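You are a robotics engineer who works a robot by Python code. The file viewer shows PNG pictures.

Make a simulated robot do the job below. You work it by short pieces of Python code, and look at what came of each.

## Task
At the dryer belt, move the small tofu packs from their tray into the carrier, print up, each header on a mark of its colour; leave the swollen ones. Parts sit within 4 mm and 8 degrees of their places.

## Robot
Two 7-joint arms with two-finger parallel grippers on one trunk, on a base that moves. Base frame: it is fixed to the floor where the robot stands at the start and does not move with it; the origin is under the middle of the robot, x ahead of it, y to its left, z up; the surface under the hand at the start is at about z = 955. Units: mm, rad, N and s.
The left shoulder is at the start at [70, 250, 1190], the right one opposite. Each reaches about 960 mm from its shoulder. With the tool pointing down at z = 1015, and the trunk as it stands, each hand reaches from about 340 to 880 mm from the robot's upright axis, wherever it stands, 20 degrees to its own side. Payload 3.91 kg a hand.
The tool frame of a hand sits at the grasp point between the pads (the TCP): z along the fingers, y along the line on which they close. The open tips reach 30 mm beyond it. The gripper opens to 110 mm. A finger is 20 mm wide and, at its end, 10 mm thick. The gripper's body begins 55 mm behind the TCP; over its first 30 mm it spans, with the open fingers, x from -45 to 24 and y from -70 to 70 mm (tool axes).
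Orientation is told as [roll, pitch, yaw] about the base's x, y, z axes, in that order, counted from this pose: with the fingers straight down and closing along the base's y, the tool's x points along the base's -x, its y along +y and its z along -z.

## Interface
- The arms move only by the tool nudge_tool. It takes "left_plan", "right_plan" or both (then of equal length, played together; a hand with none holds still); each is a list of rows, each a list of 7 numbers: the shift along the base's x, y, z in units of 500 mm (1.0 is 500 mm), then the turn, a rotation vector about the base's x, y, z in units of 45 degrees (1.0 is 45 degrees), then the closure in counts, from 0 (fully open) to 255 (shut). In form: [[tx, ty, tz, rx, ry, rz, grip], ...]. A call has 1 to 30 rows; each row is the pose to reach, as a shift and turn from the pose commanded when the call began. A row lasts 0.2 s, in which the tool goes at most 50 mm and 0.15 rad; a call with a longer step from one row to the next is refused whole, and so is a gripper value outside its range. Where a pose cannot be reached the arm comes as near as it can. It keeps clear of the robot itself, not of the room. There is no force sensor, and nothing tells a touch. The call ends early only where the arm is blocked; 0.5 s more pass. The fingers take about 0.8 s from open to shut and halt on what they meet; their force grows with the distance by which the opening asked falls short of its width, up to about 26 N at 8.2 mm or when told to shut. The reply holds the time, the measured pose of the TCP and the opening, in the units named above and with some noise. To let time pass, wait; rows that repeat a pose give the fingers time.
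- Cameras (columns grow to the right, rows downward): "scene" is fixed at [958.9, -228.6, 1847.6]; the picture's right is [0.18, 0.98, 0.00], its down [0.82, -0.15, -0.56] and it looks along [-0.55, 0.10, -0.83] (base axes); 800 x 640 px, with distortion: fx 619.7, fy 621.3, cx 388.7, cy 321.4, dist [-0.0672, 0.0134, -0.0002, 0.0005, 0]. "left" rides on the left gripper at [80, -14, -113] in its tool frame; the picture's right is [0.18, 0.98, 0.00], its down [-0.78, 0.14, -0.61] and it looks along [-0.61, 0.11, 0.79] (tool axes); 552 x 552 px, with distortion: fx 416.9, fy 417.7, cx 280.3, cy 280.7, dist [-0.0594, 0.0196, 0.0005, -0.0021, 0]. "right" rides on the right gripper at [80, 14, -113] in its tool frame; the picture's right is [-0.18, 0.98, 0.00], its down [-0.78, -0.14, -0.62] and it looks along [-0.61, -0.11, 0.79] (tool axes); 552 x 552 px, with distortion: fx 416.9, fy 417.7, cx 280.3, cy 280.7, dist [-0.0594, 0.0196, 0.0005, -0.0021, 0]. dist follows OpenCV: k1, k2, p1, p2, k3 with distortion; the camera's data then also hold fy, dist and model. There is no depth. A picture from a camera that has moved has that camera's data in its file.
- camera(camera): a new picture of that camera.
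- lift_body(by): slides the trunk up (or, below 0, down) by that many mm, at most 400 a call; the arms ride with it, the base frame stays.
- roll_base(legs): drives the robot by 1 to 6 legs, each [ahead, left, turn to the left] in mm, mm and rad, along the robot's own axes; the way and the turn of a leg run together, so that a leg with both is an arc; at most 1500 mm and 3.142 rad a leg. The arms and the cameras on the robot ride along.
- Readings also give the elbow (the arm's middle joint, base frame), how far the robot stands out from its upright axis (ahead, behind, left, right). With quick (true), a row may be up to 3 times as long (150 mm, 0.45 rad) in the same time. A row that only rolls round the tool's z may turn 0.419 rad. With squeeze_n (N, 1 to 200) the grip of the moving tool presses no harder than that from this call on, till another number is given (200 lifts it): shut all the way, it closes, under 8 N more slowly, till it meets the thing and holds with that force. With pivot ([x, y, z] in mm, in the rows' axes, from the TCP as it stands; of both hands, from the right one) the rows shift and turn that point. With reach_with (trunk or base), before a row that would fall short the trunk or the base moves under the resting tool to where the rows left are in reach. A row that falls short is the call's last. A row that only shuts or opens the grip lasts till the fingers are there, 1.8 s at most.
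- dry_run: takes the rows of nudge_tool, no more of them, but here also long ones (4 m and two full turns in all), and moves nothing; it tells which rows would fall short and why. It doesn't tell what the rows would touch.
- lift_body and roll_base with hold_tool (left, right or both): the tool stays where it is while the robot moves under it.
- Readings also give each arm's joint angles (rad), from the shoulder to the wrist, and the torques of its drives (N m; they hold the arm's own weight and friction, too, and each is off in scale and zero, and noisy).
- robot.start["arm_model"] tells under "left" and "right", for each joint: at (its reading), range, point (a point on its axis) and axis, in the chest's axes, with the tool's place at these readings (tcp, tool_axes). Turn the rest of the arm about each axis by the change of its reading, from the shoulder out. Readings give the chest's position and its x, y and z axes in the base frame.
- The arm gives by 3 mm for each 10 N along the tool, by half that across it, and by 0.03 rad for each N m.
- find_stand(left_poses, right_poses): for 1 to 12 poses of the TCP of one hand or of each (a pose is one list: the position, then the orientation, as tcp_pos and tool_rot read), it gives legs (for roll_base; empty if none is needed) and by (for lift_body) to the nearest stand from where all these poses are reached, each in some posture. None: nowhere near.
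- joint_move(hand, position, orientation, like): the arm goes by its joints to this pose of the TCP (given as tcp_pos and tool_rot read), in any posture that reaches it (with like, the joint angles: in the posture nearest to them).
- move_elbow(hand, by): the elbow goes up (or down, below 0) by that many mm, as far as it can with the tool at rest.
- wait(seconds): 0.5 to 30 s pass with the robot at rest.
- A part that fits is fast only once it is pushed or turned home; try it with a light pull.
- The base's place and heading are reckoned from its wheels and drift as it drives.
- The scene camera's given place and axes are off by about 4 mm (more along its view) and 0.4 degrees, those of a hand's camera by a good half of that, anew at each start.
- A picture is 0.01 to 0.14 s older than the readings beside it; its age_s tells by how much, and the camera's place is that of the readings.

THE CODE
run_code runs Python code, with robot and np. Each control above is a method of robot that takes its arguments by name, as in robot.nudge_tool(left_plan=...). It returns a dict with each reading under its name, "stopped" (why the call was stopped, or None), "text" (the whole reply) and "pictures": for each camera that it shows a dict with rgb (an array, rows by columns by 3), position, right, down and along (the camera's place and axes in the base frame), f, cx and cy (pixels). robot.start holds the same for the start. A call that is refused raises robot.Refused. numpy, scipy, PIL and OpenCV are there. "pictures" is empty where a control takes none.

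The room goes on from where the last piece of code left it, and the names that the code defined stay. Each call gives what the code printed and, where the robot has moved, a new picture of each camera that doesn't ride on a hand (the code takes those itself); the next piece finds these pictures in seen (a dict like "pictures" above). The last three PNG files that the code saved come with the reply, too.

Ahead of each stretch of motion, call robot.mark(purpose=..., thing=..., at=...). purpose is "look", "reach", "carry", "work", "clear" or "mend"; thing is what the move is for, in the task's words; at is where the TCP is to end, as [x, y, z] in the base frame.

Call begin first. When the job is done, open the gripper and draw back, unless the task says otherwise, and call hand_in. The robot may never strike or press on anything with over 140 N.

Request:
begin()

```text
The code runs in /workdir/runs/start0.
time_s: 0.0
left_tcp_pos: [681.6, 179.6, 1214.8]
left_tool_rot: [0.0, 0.001, 0.001]
left_gripper_width: 110.1
left_joint angles: [1.848, 0.485, -1.45, 1.25, -1.412, 1.88, -2.337]
left_joint torques: [23.9, 0.11, 5.48, -3.15, -0.17, 0.28, -0.17]
left_elbow: [419.2, 417.9, 1290.6]
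right_tcp_pos: [447.3, -226.8, 1206.8]
right_tool_rot: [0.0, 0.002, 0.001]
right_gripper_width: 110.0
right_joint angles: [1.702, 0.864, -1.107, 2.075, -1.199, 2.011, -1.826]
right_joint torques: [18.51, -1.28, 8.46, -2.84, 0.08, -0.03, -0.13]
right_elbow: [340.4, -543.9, 1234.0]
trunk travel left (down, up): [-625.0, 315.0]
robot x, y, heading: [1.2, 0.0, -0.007]
stands out: [737.0, 290.0, 497.0, 623.0]
chest position: [5.6, -0.8, 1190.4]
chest axes: [[1.0, 0.0, -0.0042], [0.0, 1.0, 0.0004], [0.0042, -0.0004, 1.0]]
at 0 s; pictures: scene
```

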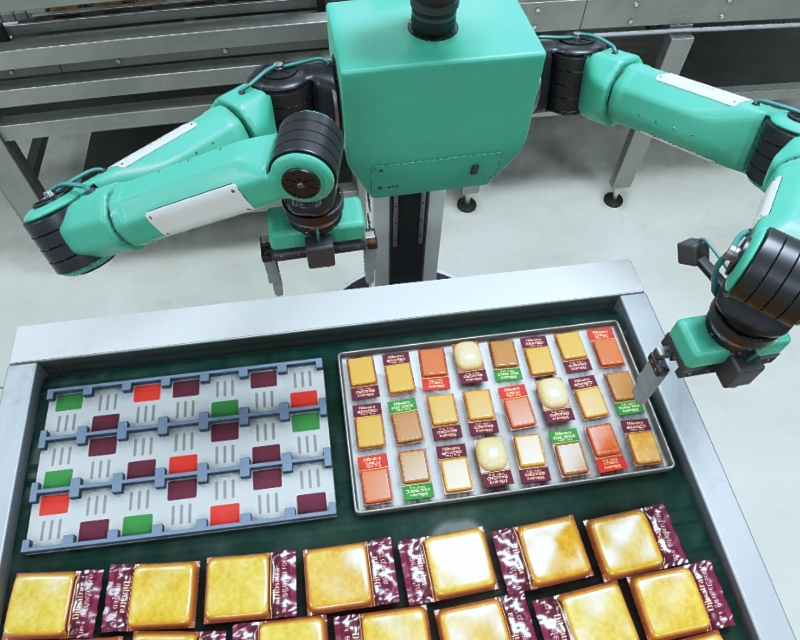

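```python
from PIL import Image
import cv2, json
print(robot.start.keys())
for k,v in robot.start.items():
    if k not in('pictures','text'): print(k,v)
p=robot.start['pictures']['scene']
print({k:v for k,v in p.items() if k!='rgb'})
im=Image.fromarray(p['rgb'])
im.crop((320,300,700,530)).resize((1520,920),Image.LANCZOS).save('tray.png')
im.crop((0,340,360,570)).resize((1440,920),Image.LANCZOS).save('car.png')
```

```text
dict_keys(['stopped', 'text', 'time_s', 'left_tcp_pos', 'left_tool_rot', 'left_gripper_width', 'left_joint angles', 'left_joint torques', 'left_elbow', 'right_tcp_pos', 'right_tool_rot', 'right_gripper_width', 'right_joint angles', 'right_joint torques', 'right_elbow', 'trunk travel left (down, up)', 'robot x, y, heading', 'stands out', 'chest position', 'chest axes', 'pictures', 'arm_model'])
stopped None
time_s 0.0
left_tcp_pos [681.6, 179.6, 1214.8]
left_tool_rot [0.0, 0.001, 0.001]
left_gripper_width 110.1
left_joint angles [1.848, 0.485, -1.45, 1.25, -1.412, 1.88, -2.337]
left_joint torques [23.9, 0.11, 5.48, -3.15, -0.17, 0.28, -0.17]
left_elbow [419.2, 417.9, 1290.6]
right_tcp_pos [447.3, -226.8, 1206.8]
right_tool_rot [0.0, 0.002, 0.001]
right_gripper_width 110.0
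right_joint angles [1.702, 0.864, -1.107, 2.075, -1.199, 2.011, -1.826]
right_joint torques [18.51, -1.28, 8.46, -2.84, 0.08, -0.03, -0.13]
right_elbow [340.4, -543.9, 1234.0]
trunk travel left (down, up) [-625.0, 315.0]
robot x, y, heading [1.2, 0.0, -0.007]
stands out [737.0, 290.0, 497.0, 623.0]
chest position [5.6, -0.8, 1190.4]
chest axes [[1.0, 0.0, -0.0042], [0.0, 1.0, 0.0004], [0.0042, -0.0004, 1.0]]
arm_model {'left': {'at': [1.84795, 0.48607, -1.44967, 1.25053, -1.41197, 1.88042, -2.33665], 'range': [[-1.15192, 2.96706], [-0.40143, 2.56563], [-2.56563, 2.56563], [0.03491, 2.51327], [-2.86234, 2.86234], [-2.00713, 2.00713], [-3.00197, 3.00197]], 'point': [[65.0, 174.9, 0.5], [65.0, 250.5, 0.5], [167.0, 306.6, 29.9], [413.1, 419.8, 103.5], [504.5, 353.0, 143.3], [670.2, 180.5, 221.3], [670.6, 180.5, 166.3]], 'axis': [[0.0, -1.0, 0.0004], [-0.2777, 0.0004, 0.9607], [-0.8494, -0.4673, -0.2453], [0.3298, -0.1072, -0.9379], [-0.6584, 0.6859, -0.3099], [0.7202, 0.6938, 0.0053], [-0.0077, 0.0003, 1.0]], 'slides': [False, False, False, False, False, False, False], 'tcp': [671.7, 180.4, 31.3], 'tool_axes': [[-1.0, -0.0009, -0.0077], [-0.0009, 1.0, -0.0003], [0.0077, -0.0003, -1.0]]}, 'right': {'at': [1.70239, 0.86359, -1.10636, 2.07485, -1.19834, 2.00992, -1.82631], 'range': [[-1.15192, 2.96706], [-0.40143, 2.56563], [-2.56563, 2.56563], [0.03491, 2.51327], [-2.86234, 2.86234], [-2.00713, 2.00713], [-3.00197, 3.00197]], 'point': [[65.0, -173.9, 0.7], [65.0, -249.5, 0.7], [142.3, -340.7, 11.3], [334.8, -541.9, 46.7], [378.7, -445.9, 103.9], [435.5, -225.5, 211.2], [435.9, -225.6, 156.2]], 'axis': [[0.0, -1.0, 0.0004], [0.1354, -0.0004, -0.9908], [0.6437, -0.7601, 0.0883], [-0.4584, -0.2907, 0.8399], [0.2257, 0.876, 0.4264], [-0.9675, 0.2528, -0.0073], [0.0074, -0.0006, -1.0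]], 'slides': [False, False, False, False, False, False, False], 'tcp': [436.9, -225.6, 21.2], 'tool_axes': [[-1.0, 0.0, -0.0074], [0.0, 1.0, -0.0006], [0.0074, -0.0006, -1.0]]}}
{'position': array([ 958.9, -228.6, 1847.6]), 'right': array([0.1828, 0.9832, 0.    ]), 'down': array([ 0.8171, -0.1519, -0.5562]), 'along': array([-0.5468,  0.1017, -0.8311]), 'f': 619.7, 'cx': 388.7, 'cy': 321.4, 'fy': 621.3, 'dist': array([-0.0672,  0.0134, -0.0002,  0.0005,  0.    ]), 'model': 'radial', 'age_s': 0.104}
at 0 s; pictures: tray.png, car.png
```

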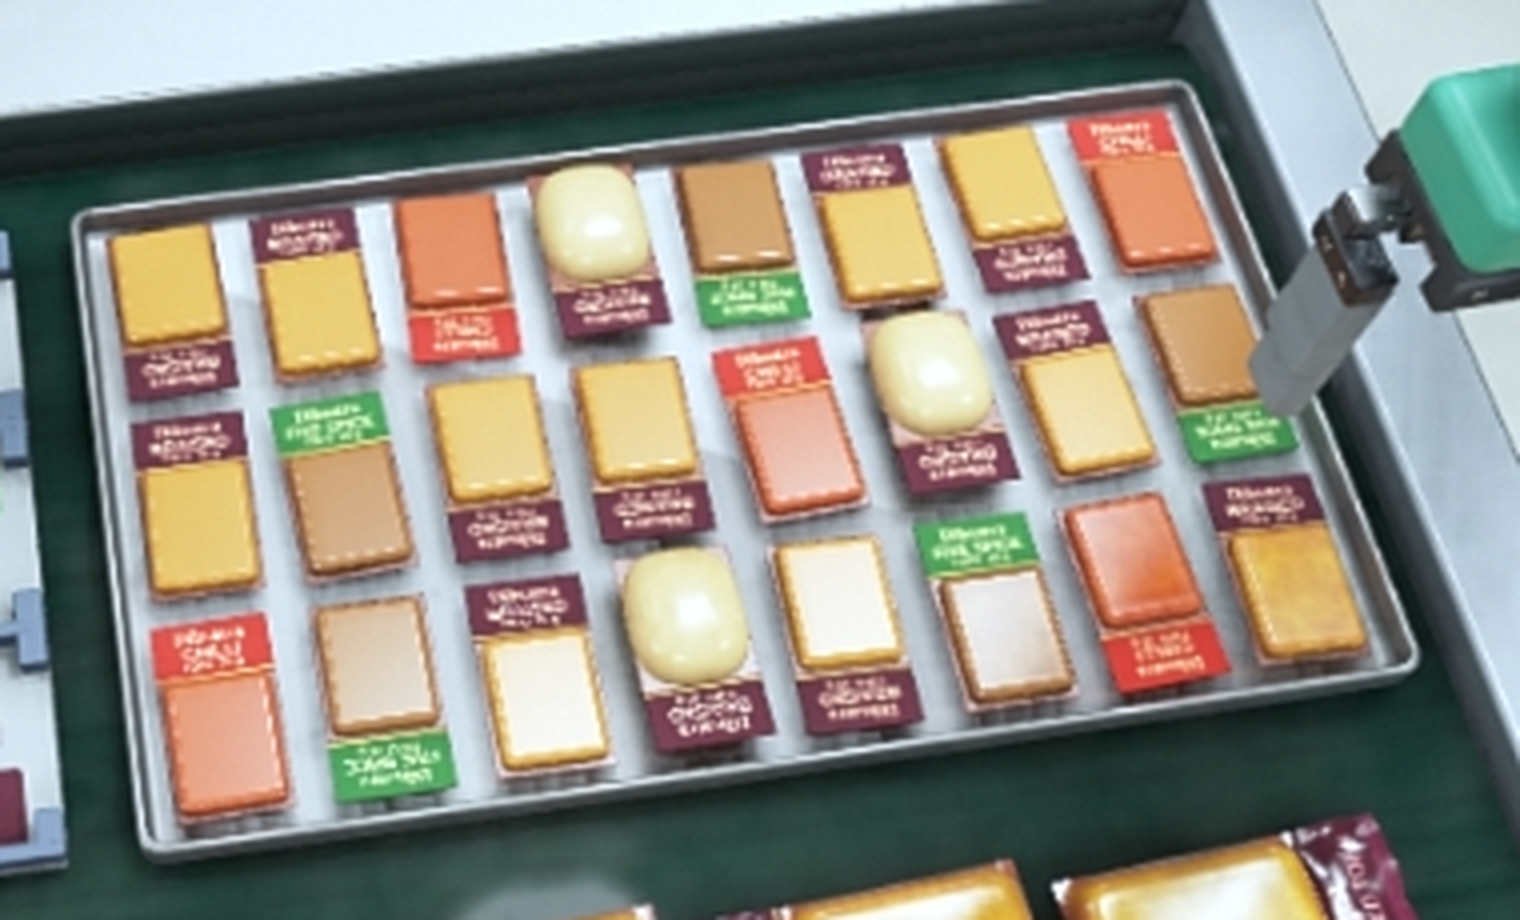

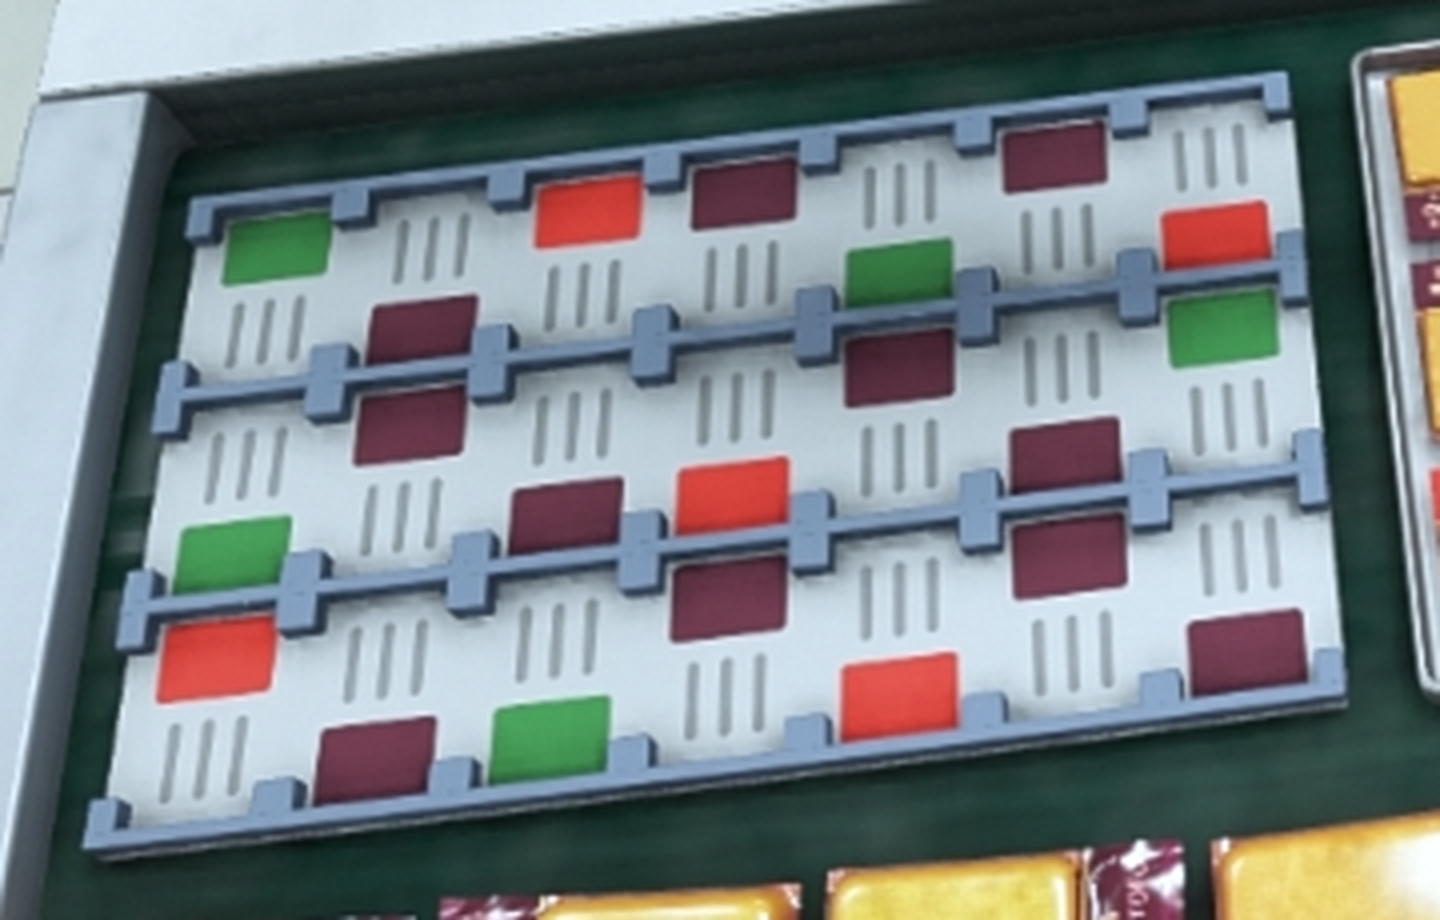

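```python
def K(p): return np.array([[p['f'],0,p['cx']],[0,p.get('fy',p['f']),p['cy']],[0,0,1.]])
def Rm(p):
    R=np.array([p['right'],p['down'],p['along']],float)
    u,s,vt=np.linalg.svd(R); return u@vt
def proj(p,P):
    P=np.asarray(P,float); c=(P-p['position'])@Rm(p).T
    x=c[...,0]/c[...,2]; y=c[...,1]/c[...,2]
    k1,k2,p1,p2,k3=p['dist']; r2=x*x+y*y; g=1+k1*r2+k2*r2*r2+k3*r2**3
    xd=x*g+2*p1*x*y+p2*(r2+2*x*x); yd=y*g+p1*(r2+2*y*y)+2*p2*x*y
    return np.stack([p['f']*xd+p['cx'],p['fy']*yd+p['cy']],-1)
def ray(p,uv):
    uv=np.asarray(uv,float).reshape(-1,1,2)
    n=cv2.undistortPointsIter(uv,K(p),np.array(p['dist']),None,None,(3,50,1e-9)).reshape(-1,2)
    d=np.c_[n,np.ones(len(n))]@Rm(p); return d/np.linalg.norm(d,axis=1)[:,None]
def back(p,uv,z):
    d=ray(p,uv); return p['position']+d*((z-p['position'][2])/d[:,2])[:,None]
def ortho(p,x0,x1,y0,y1,z,s=3,img=None):
    # rows = x (down), cols = y (right)
    xs=x0+np.arange(int((x1-x0)*s))/s; ys=y0+np.arange(int((y1-y0)*s))/s
    X,Y=np.meshgrid(xs,ys,indexing='ij')
    uv=proj(p,np.stack([X,Y,np.full_like(X,z)],-1)).astype(np.float32)
    return cv2.remap(p['rgb'] if img is None else img,uv[...,0],uv[...,1],cv2.INTER_CUBIC)
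def grid(o,x0,x1,y0,y1,s,step=50):
    o=o.copy()
    for x in range(int(np.ceil(x0/step)*step),int(x1),step):
        r=int((x-x0)*s); cv2.line(o,(0,r),(12,r),(255,255,0),1); cv2.putText(o,str(x),(12,r+4),0,0.45,(255,255,0),1)
    for y in range(int(np.ceil(y0/step)*step),int(y1),step):
        c=int((y-y0)*s); cv2.line(o,(c,0),(c,12),(255,255,0),1); cv2.putText(o,str(y),(c-14,26),0,0.45,(255,255,0),1)
    return o
S0=robot.camera(camera='scene')['pictures']['scene']
rl=robot.camera(camera='left'); rr=robot.camera(camera='right')
print(rl.keys())
L0=rl['pictures']['left']; R0=rr['pictures']['right']
Image.fromarray(np.hstack([L0['rgb'],R0['rgb']])).resize((1656,828),Image.LANCZOS).save('hands.png')
o=ortho(S0,350,850,-750,300,955,1.5)
Image.fromarray(grid(o,350,850,-750,300,1.5)).save('o.png')
print({k:v for k,v in L0.items() if k!='rgb'});print({k:v for k,v in R0.items() if k!='rgb'})
```

```text
dict_keys(['stopped', 'text', 'taken', 'pictures'])
{'position': array([ 600.7,  165.2, 1328.4]), 'right': array([-0.1796,  0.9837,  0.0016]), 'down': array([0.7766, 0.1409, 0.6142]), 'along': array([ 0.6039,  0.1116, -0.7891]), 'f': 416.9, 'cx': 280.3, 'cy': 280.7, 'fy': 417.7, 'dist': array([-0.0594,  0.0196,  0.0005, -0.0021,  0.    ]), 'model': 'radial', 'age_s': 0.085}
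{'position': array([ 366.1, -211.4, 1319. ]), 'right': array([ 1.784e-01,  9.840e-01, -7.000e-04]), 'down': array([ 0.7757, -0.1401,  0.6153]), 'along': array([ 0.6054, -0.1104, -0.7882]), 'f': 416.9, 'cx': 280.3, 'cy': 280.7, 'fy': 417.7, 'dist': array([-0.0594,  0.0196,  0.0005, -0.0021,  0.    ]), 'model': 'radial', 'age_s': 0.074}
at 0 s; pictures: hands.png, o.png
```

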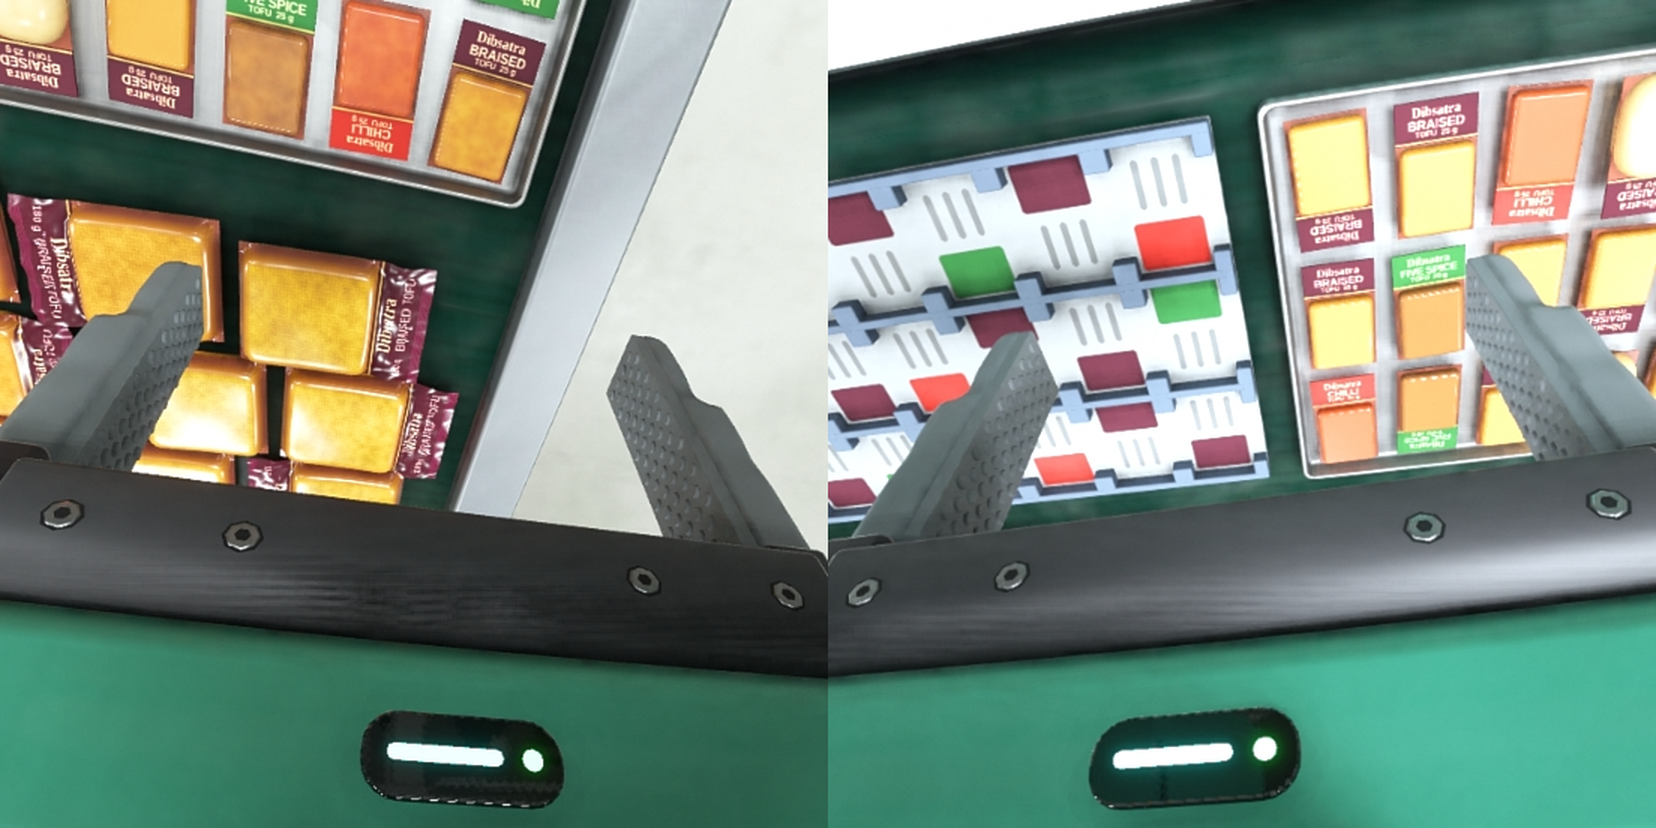

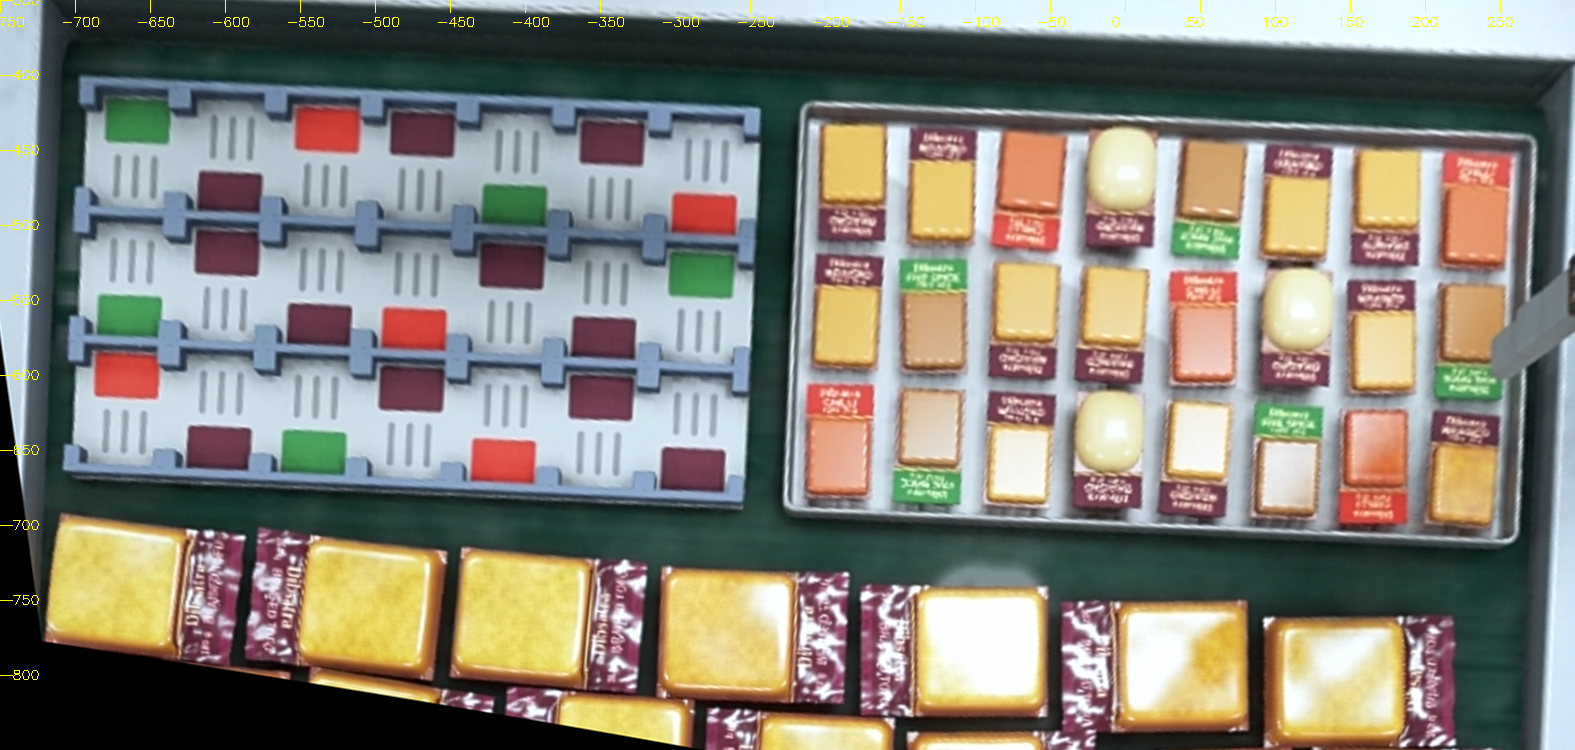

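```python
def avg(cam,n=6):
    ps=[robot.camera(camera=cam)['pictures'][cam] for _ in range(n)]
    p=dict(ps[0]); p['rgb']=np.mean([q['rgb'].astype(float) for q in ps],0).round().astype(np.uint8)
    for k in('position','right','down','along'): p[k]=np.mean([q[k] for q in ps],0)
    return p
S0=avg('scene');L0=avg('left');R0=avg('right')
a=(390,700,-480,0)
o1=grid(ortho(S0,*a,958,3),*a,3);o2=grid(ortho(R0,*a,958,3),*a,3)
Image.fromarray(o1).save('o1.png');Image.fromarray(o2).save('o2.png')
Image.fromarray(R0['rgb'][:340]).resize((1656,1020),Image.LANCZOS).save('r.png')
```

```text
at 0 s; pictures: o1.png, o2.png, r.png
```

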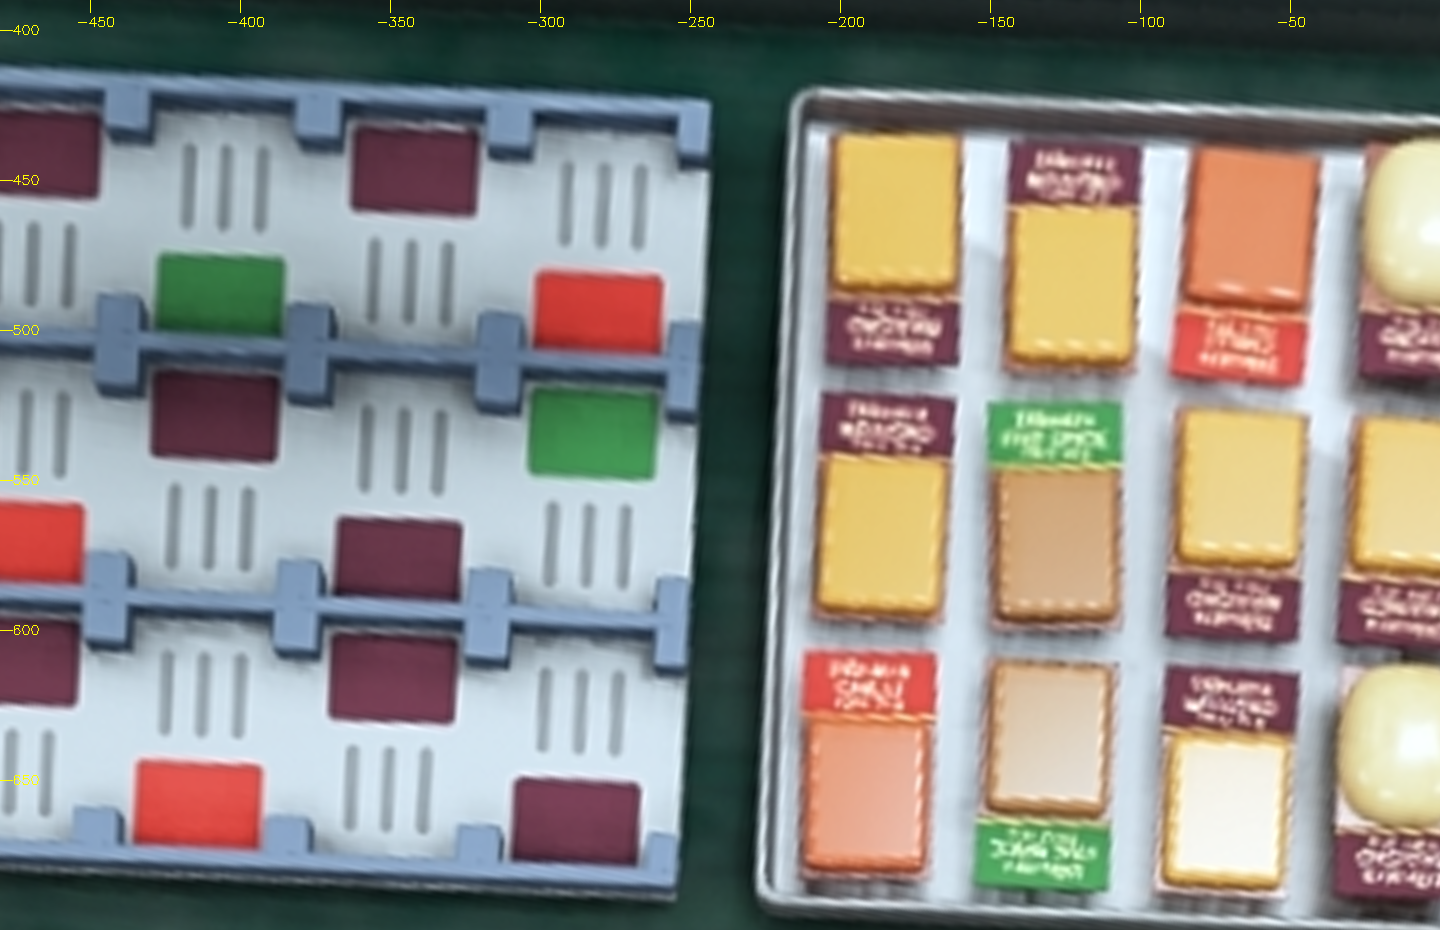

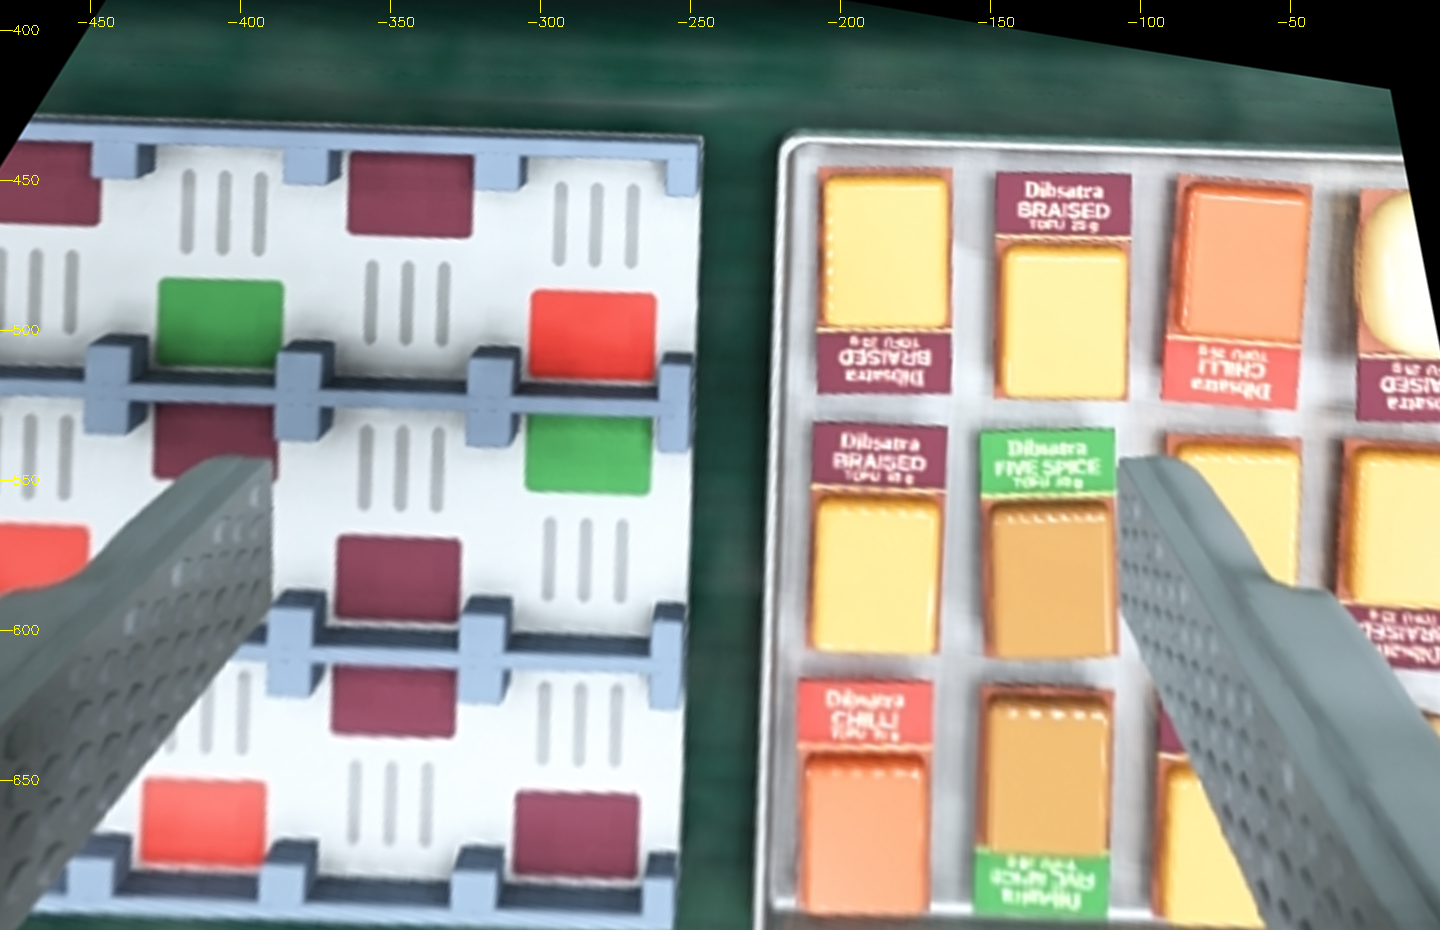

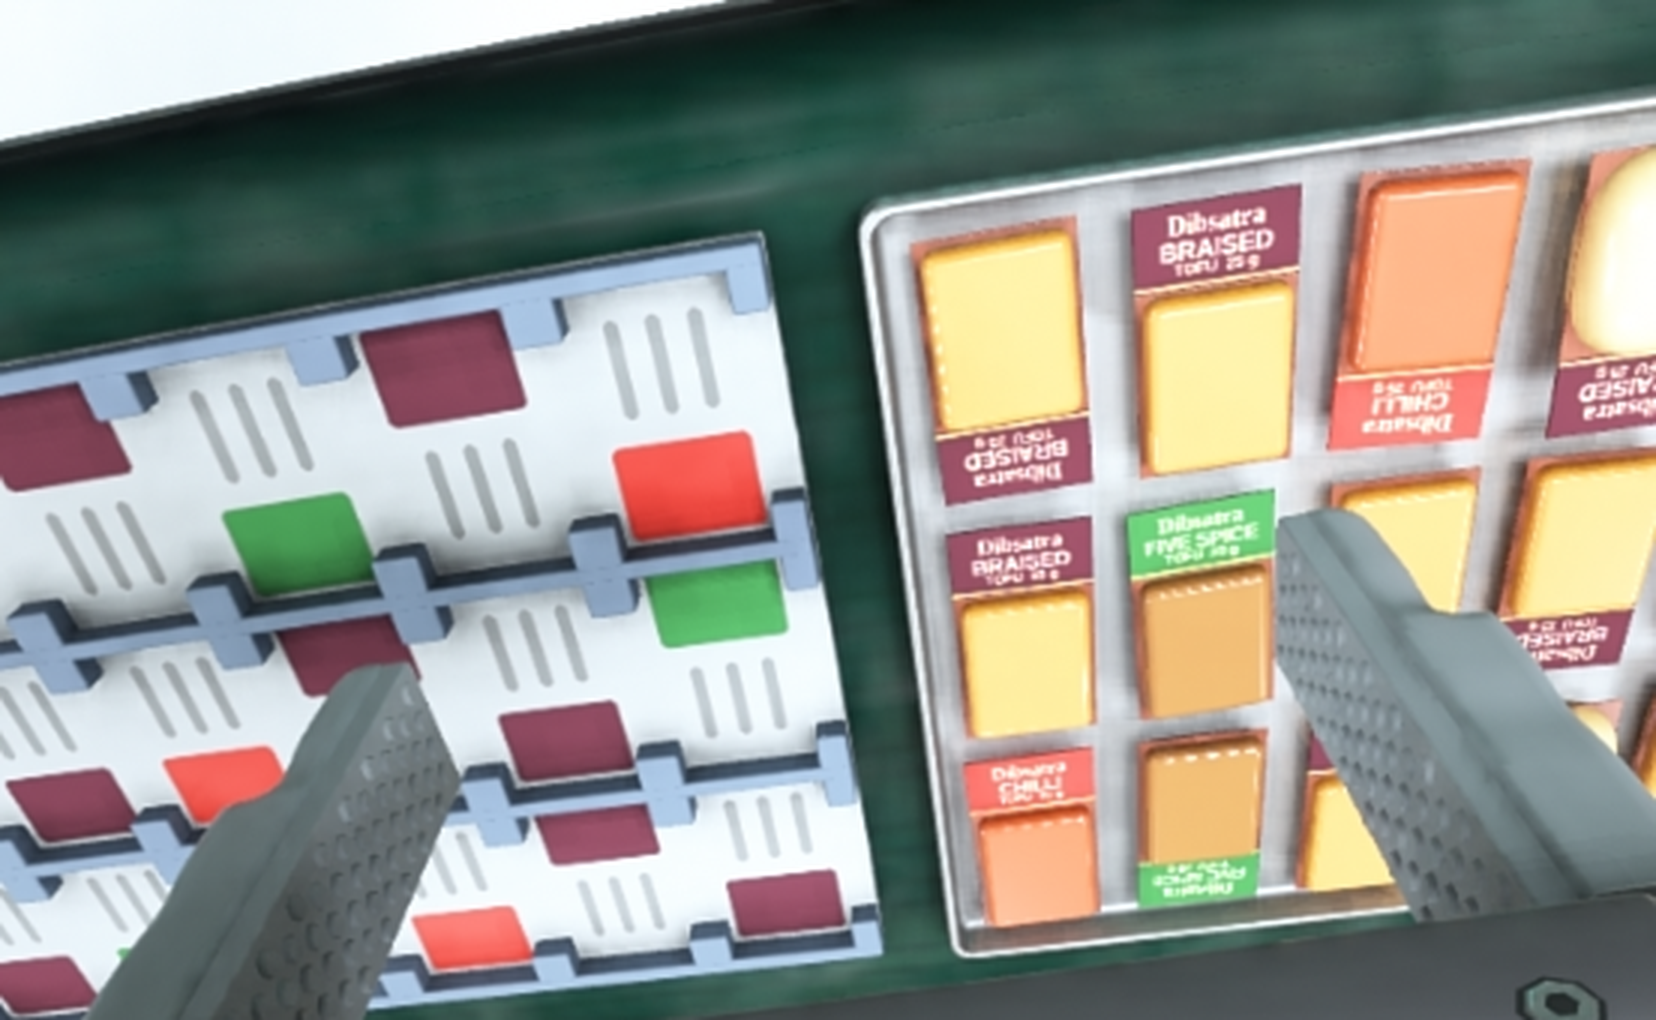

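```python
from scipy.spatial.transform import Rotation as Rot
R_DOWN=np.diag([-1.,1,-1])
def toolR(rpy): return Rot.from_euler('xyz',rpy).as_matrix()@R_DOWN
tp=np.array(robot.start['right_tcp_pos']); tR=toolR(robot.start['right_tool_rot'])
print('cam in tool',tR.T@(R0['position']-tp), Rm(R0)@tR)
big=cv2.resize(R0['rgb'],None,fx=6,fy=6,interpolation=cv2.INTER_CUBIC)
for sy in(-1,1):
  for x in(-10,10):
    for y in(55,65):
      for z in (30,20,0):
        uv=(proj(R0,tp+tR@np.array([x,sy*y,z]))+.5)*6-.5
        cv2.circle(big,tuple(int(v) for v in uv),4,(255,0,0) if z==30 else (0,0,255),-1)
Image.fromarray(np.hstack([big[150*6:330*6,50*6:180*6],big[150*6:330*6,400*6:530*6]])).save('f.png')
poses=[[452,-185,990,0,0,0.04],[483,235,990,0,0,0.04],[675,225,990,0,0,0.04],[655,-190,990,0,0,0.04],[455,-660,990,0,0,0.04],[633,-668,990,0,0,0.04],[640,-290,990,0,0,0.04],[465,-280,990,0,0,0.04]]
print(robot.find_stand(right_poses=poses)['text'])
print(back(S0,[[350,288],[350,315],[620,262],[20,327]],1000))
```

```text
cam in tool [  81.40879688   15.48119229 -112.03740659] [[-1.79364245e-01  9.83782652e-01  4.01647191e-04]
 [-7.74315634e-01 -1.40922143e-01 -6.16908622e-01]
 [-6.06847400e-01 -1.10962351e-01  7.87034682e-01]]
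legs: [[75.0, 0.0, 0.0]]
by: 0.0
[[ 321.83225044 -177.37405214 1000.        ]
 [ 376.98479113 -185.64574876 1000.        ]
 [ 351.85481764  302.06750417 1000.        ]
 [ 299.45206117 -734.45535222 1000.        ]]
at 0 s; pictures: scene, f.png
```

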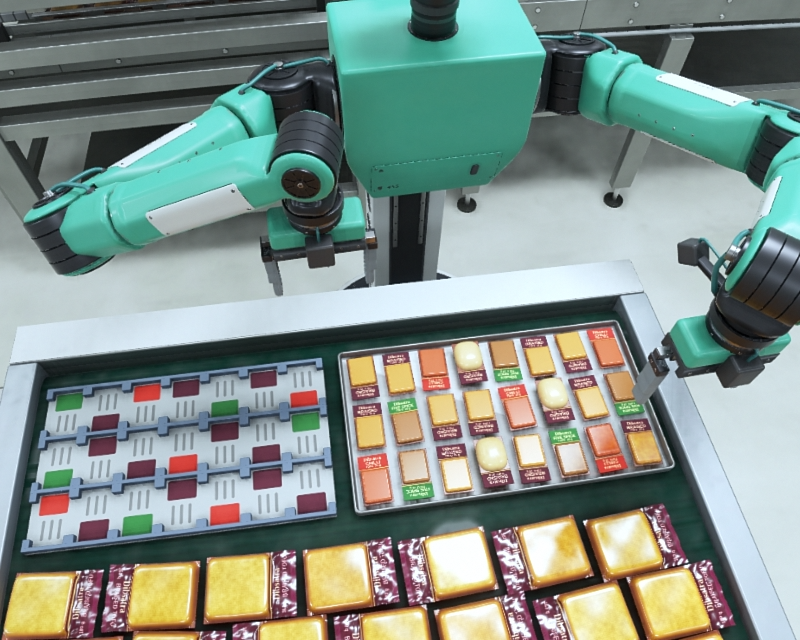

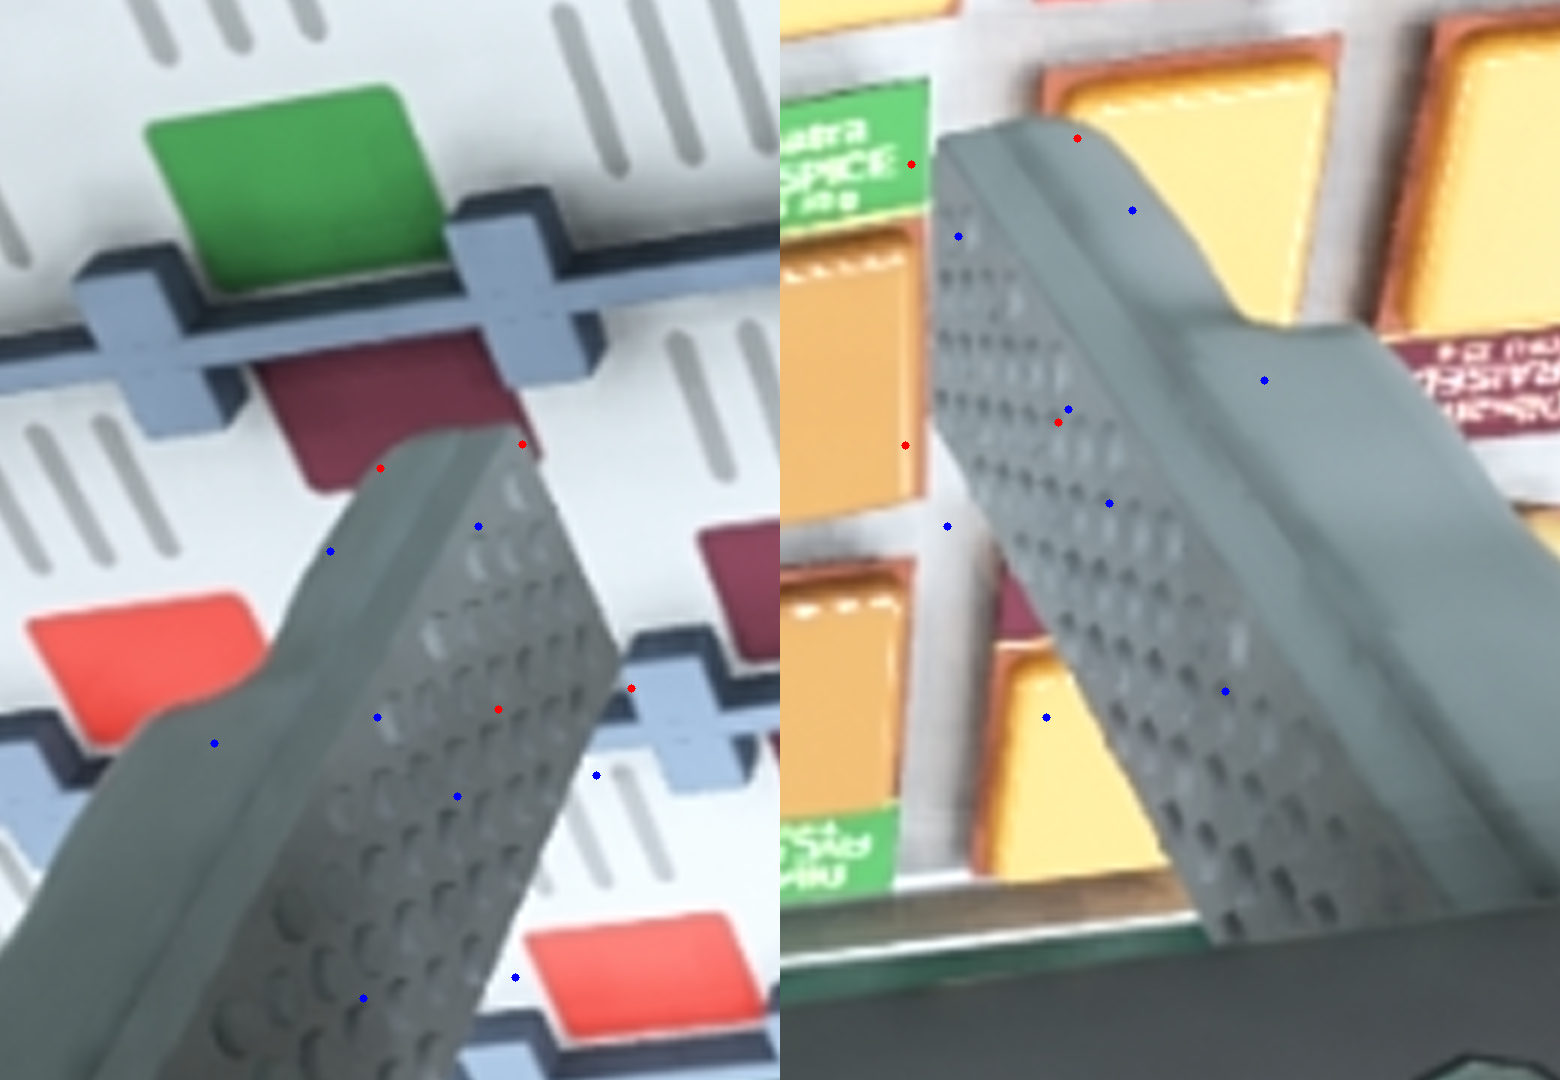

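```python
ps=[robot.camera(camera='right')['pictures']['right'] for _ in range(6)]
for q in ps: print(q['position'],q['along'],q['right'])
print(robot.camera(camera='right')['text'])
cur=tp.copy()
def test(dx,dy,th,pts):
    c,s=np.cos(th),np.sin(th); rows=[]
    for P in pts:
        v=np.array([P[0]-dx,P[1]-dy]); v=np.array([c*v[0]+s*v[1],-s*v[0]+c*v[1]])
        rows.append([*((np.array([v[0],v[1],P[2]])-cur)/500),0,0,(P[3]-th)/(np.pi/4),128])
    r=robot.dry_run(right_plan=rows); return r['text']
pts=[[452,-185,990,.04],[475,235,990,.04],[690,235,990,.04],[690,235,1070,.04],[655,-190,1070,.04],[645,-675,1070,.04],[645,-675,990,.04],[455,-660,990,.04],[465,-280,990,.04]]
for st in [(0,0,0),(0,70,0),(0,100,0),(0,50,0.15),(0,0,0.25)]:
    print(st,test(*st,pts))
```

```text
[ 366.1 -211.4 1319. ] [ 0.6054 -0.1104 -0.7882] [ 1.784e-01  9.840e-01 -7.000e-04]
[ 366.1 -211.4 1319. ] [ 0.6054 -0.1104 -0.7882] [ 1.784e-01  9.840e-01 -7.000e-04]
[ 366.1 -211.4 1319. ] [ 0.6054 -0.1104 -0.7882] [ 1.784e-01  9.840e-01 -7.000e-04]
[ 366.1 -211.4 1319. ] [ 0.6054 -0.1104 -0.7882] [ 1.784e-01  9.840e-01 -7.000e-04]
[ 366.1 -211.4 1319. ] [ 0.6054 -0.1104 -0.7882] [ 1.784e-01  9.840e-01 -7.000e-04]
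[ 366.1 -211.4 1319. ] [ 0.6054 -0.1104 -0.7882] [ 1.784e-01  9.840e-01 -7.000e-04]
taken
(0, 0, 0) right hand would fall short: row 3, 4, 5, 6, 7, 8, 9 (row 3: the arm would meet the other arm; short by 62.0 mm and 0.0 rad; another posture of the arm reaches the last pose; with reach_with the robot looks for a place from which the rows are in reach)
(0, 70, 0) right hand would fall short: row 3, 4, 5, 6, 7, 8, 9 (row 3: the arm would meet the other arm; short by 47.0 mm and 0.0 rad; another posture of the arm reaches the last pose; with reach_with the robot looks for a place from which the rows are in reach)
(0, 100, 0) right hand would fall short: row 3, 4, 5, 6, 7, 8, 9 (row 3: the arm would meet the other arm; short by 60.0 mm and 0.0 rad; another posture of the arm reaches the last pose; with reach_with the robot looks for a place from which the rows are in reach)
(0, 50, 0.15) right hand would fall short: row 3, 4, 5, 6, 7, 8, 9 (row 3: the arm would meet the other arm; short by 74.0 mm and 0.0 rad; another posture of the arm reaches the last pose; with reach_with the robot looks for a place from which the rows are in reach)
(0, 0, 0.25) right hand would fall short: row 3, 6, 7, 8, 9 (row 3: the arm would meet the other arm; short by 72.0 mm and 0.0 rad; another posture of the arm reaches the last pose; with reach_with the robot looks for a place from which the rows are in reach)
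at 0 s; pictures: scene
```

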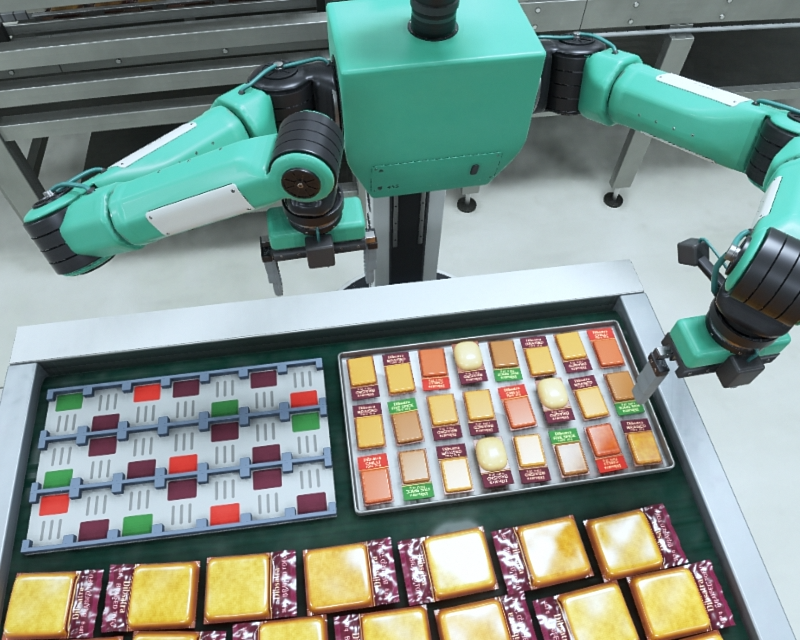

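```python
lcur=np.array(robot.start['left_tcp_pos'])
def test(dx,dy,th,pts,lp=(450,520,1215)):
    c,s=np.cos(th),np.sin(th); rows=[]
    for P in pts:
        v=np.array([P[0]-dx,P[1]-dy]); v=np.array([c*v[0]+s*v[1],-s*v[0]+c*v[1]])
        rows.append([*((np.array([v[0],v[1],P[2]])-cur)/500),0,0,(P[3]-th)/(np.pi/4),128])
    lrow=[[*((np.array(lp)-lcur)/500),0,0,0,0]]*len(rows)
    r=robot.dry_run(right_plan=rows,left_plan=lrow); return r['text']
for st in [(0,0,0),(0,50,0),(0,70,0),(0,100,0),(0,120,0),(0,50,0.15),(0,0,0.25),(0,0,0.15)]:
    print(st,test(*st,pts))
r=robot.dry_run(right_plan=[[0,0,0,0,0,0,0]]);print(r)
```

```text
(0, 0, 0) right hand would fall short: row 3, 4, 6, 7, 8 (row 3: joint 2 at its end (1 is at the shoulder); short by 53.0 mm and 0.0 rad; another posture of the arm reaches the last pose; with reach_with the robot looks for a place from which the rows are in reach)
(0, 50, 0) right hand would fall short: row 6, 7, 8, 9 (row 6: joint 7 at its end (1 is at the shoulder); short by 178.0 mm and 0.0 rad; another posture of the arm reaches the last pose; with reach_with the robot looks for a place from which the rows are in reach)
(0, 70, 0) right hand would fall short: row 6, 7, 8, 9 (row 6: joint 7 at its end (1 is at the shoulder); short by 198.0 mm and 0.0 rad; another posture of the arm reaches the last pose; with reach_with the robot looks for a place from which the rows are in reach)
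(0, 100, 0) right hand would fall short: row 6, 7, 8, 9 (row 6: joint 7 at its end (1 is at the shoulder); short by 228.0 mm and 0.0 rad; another posture of the arm reaches the last pose; with reach_with the robot looks for a place from which the rows are in reach)
(0, 120, 0) right hand would fall short: row 6, 7, 8, 9 (row 6: joint 7 at its end (1 is at the shoulder); short by 247.0 mm and 0.0 rad; another posture of the arm reaches the last pose; with reach_with the robot looks for a place from which the rows are in reach)
(0, 50, 0.15) right hand would fall short: row 6, 7, 8, 9 (row 6: joint 7 at its end (1 is at the shoulder); short by 169.0 mm and 0.0 rad; another posture of the arm reaches the last pose; with reach_with the robot looks for a place from which the rows are in reach)
(0, 0, 0.25) right hand would fall short: row 6, 7, 8, 9 (row 6: joint 7 at its end (1 is at the shoulder); short by 119.0 mm and 0.0 rad; another posture of the arm reaches the last pose; with reach_with the robot looks for a place from which the rows are in reach)
(0, 0, 0.15) right hand would fall short: row 6, 7, 8, 9 (row 6: joint 7 at its end (1 is at the shoulder); short by 118.0 mm and 0.0 rad; another posture of the arm reaches the last pose; with reach_with the robot looks for a place from which the rows are in reach)
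{'stopped': None, 'text': 'every row is in reach', 'every row is in reach': '', 'pictures': {}}
at 0 s; pictures: scene
```

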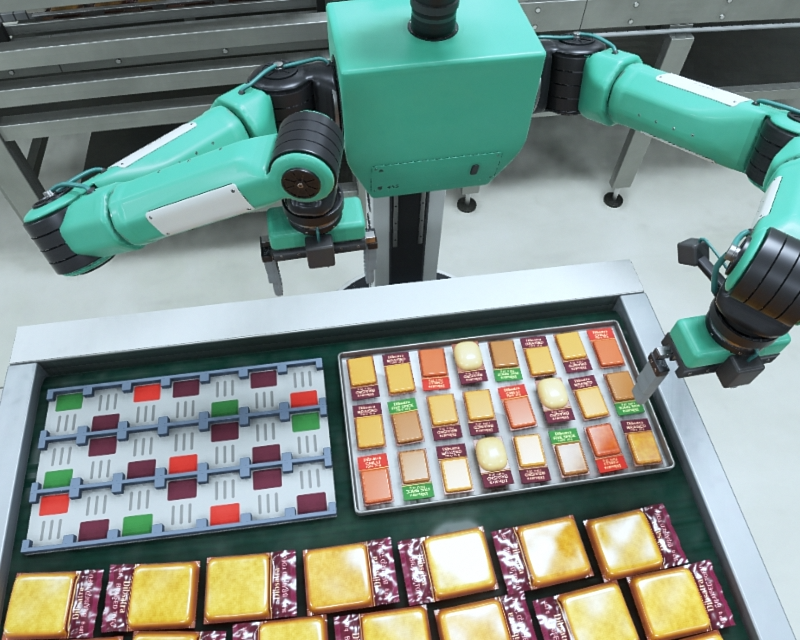

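```python
Y=0.04-np.pi
pts=[[660,-190,1040,.04],[660,-190,990,.04],[660,-190,1040,.04],[650,-300,1040,-1.5],[640,-415,1040,Y],[640,-675,1040,Y],[640,-675,990,Y],[440,-660,990,Y],[455,-280,990,Y],[450,-185,990,Y],[475,235,990,Y],[690,235,990,Y],[690,235,1050,Y]]
for st in [(0,0,0.15),(0,0,0.22),(0,0,0.3)]:
    print(st,test(*st,pts,lp=(480,430,1215)))
for z in (150,200,300): print(back(S0,[[345,289],[365,278],[440,272],[452,279]],z).round())
```

```text
(0, 0, 0.15) every row is in reach
(0, 0, 0.22) every row is in reach
(0, 0, 0.3) every row is in reach
[[-316. -143.  150.]
 [-350.  -69.  150.]
 [-328.  193.  150.]
 [-291.  226.  150.]]
[[-278. -146.  200.]
 [-312.  -73.  200.]
 [-291.  180.  200.]
 [-254.  213.  200.]]
[[-203. -151.  300.]
 [-234.  -83.  300.]
 [-215.  155.  300.]
 [-181.  186.  300.]]
at 0 s; pictures: scene
```

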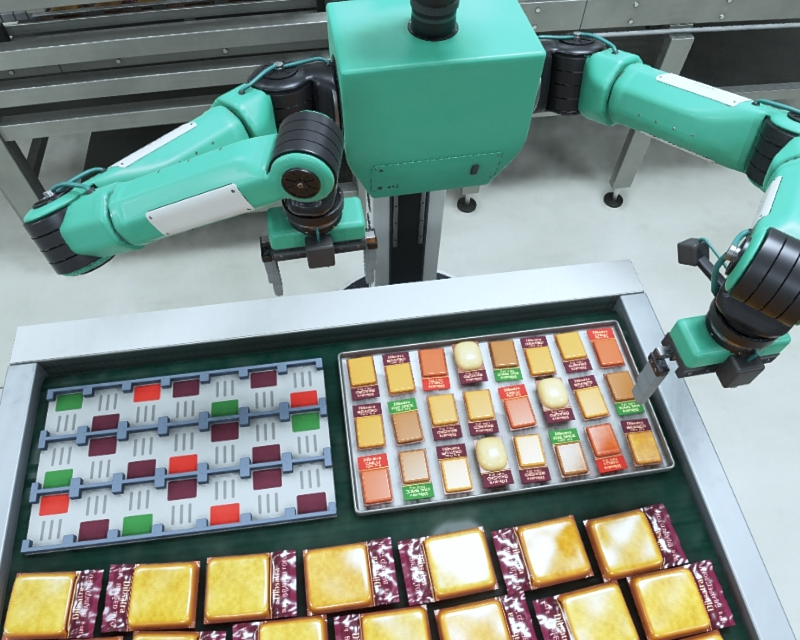

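```python
a=(405,730,-240,290)
Image.fromarray(grid(ortho(S0,*a,961,3),*a,3)).save('o1.png')
a=(560,730,-20,290)
Image.fromarray(grid(ortho(L0,*a,961,5),*a,5)).save('o2.png')
a=(425,560,-260,-30)
Image.fromarray(grid(ortho(R0,*a,961,7),*a,7,10)).save('o3.png')
```

```text
at 0 s; pictures: o1.png, o2.png, o3.png
```

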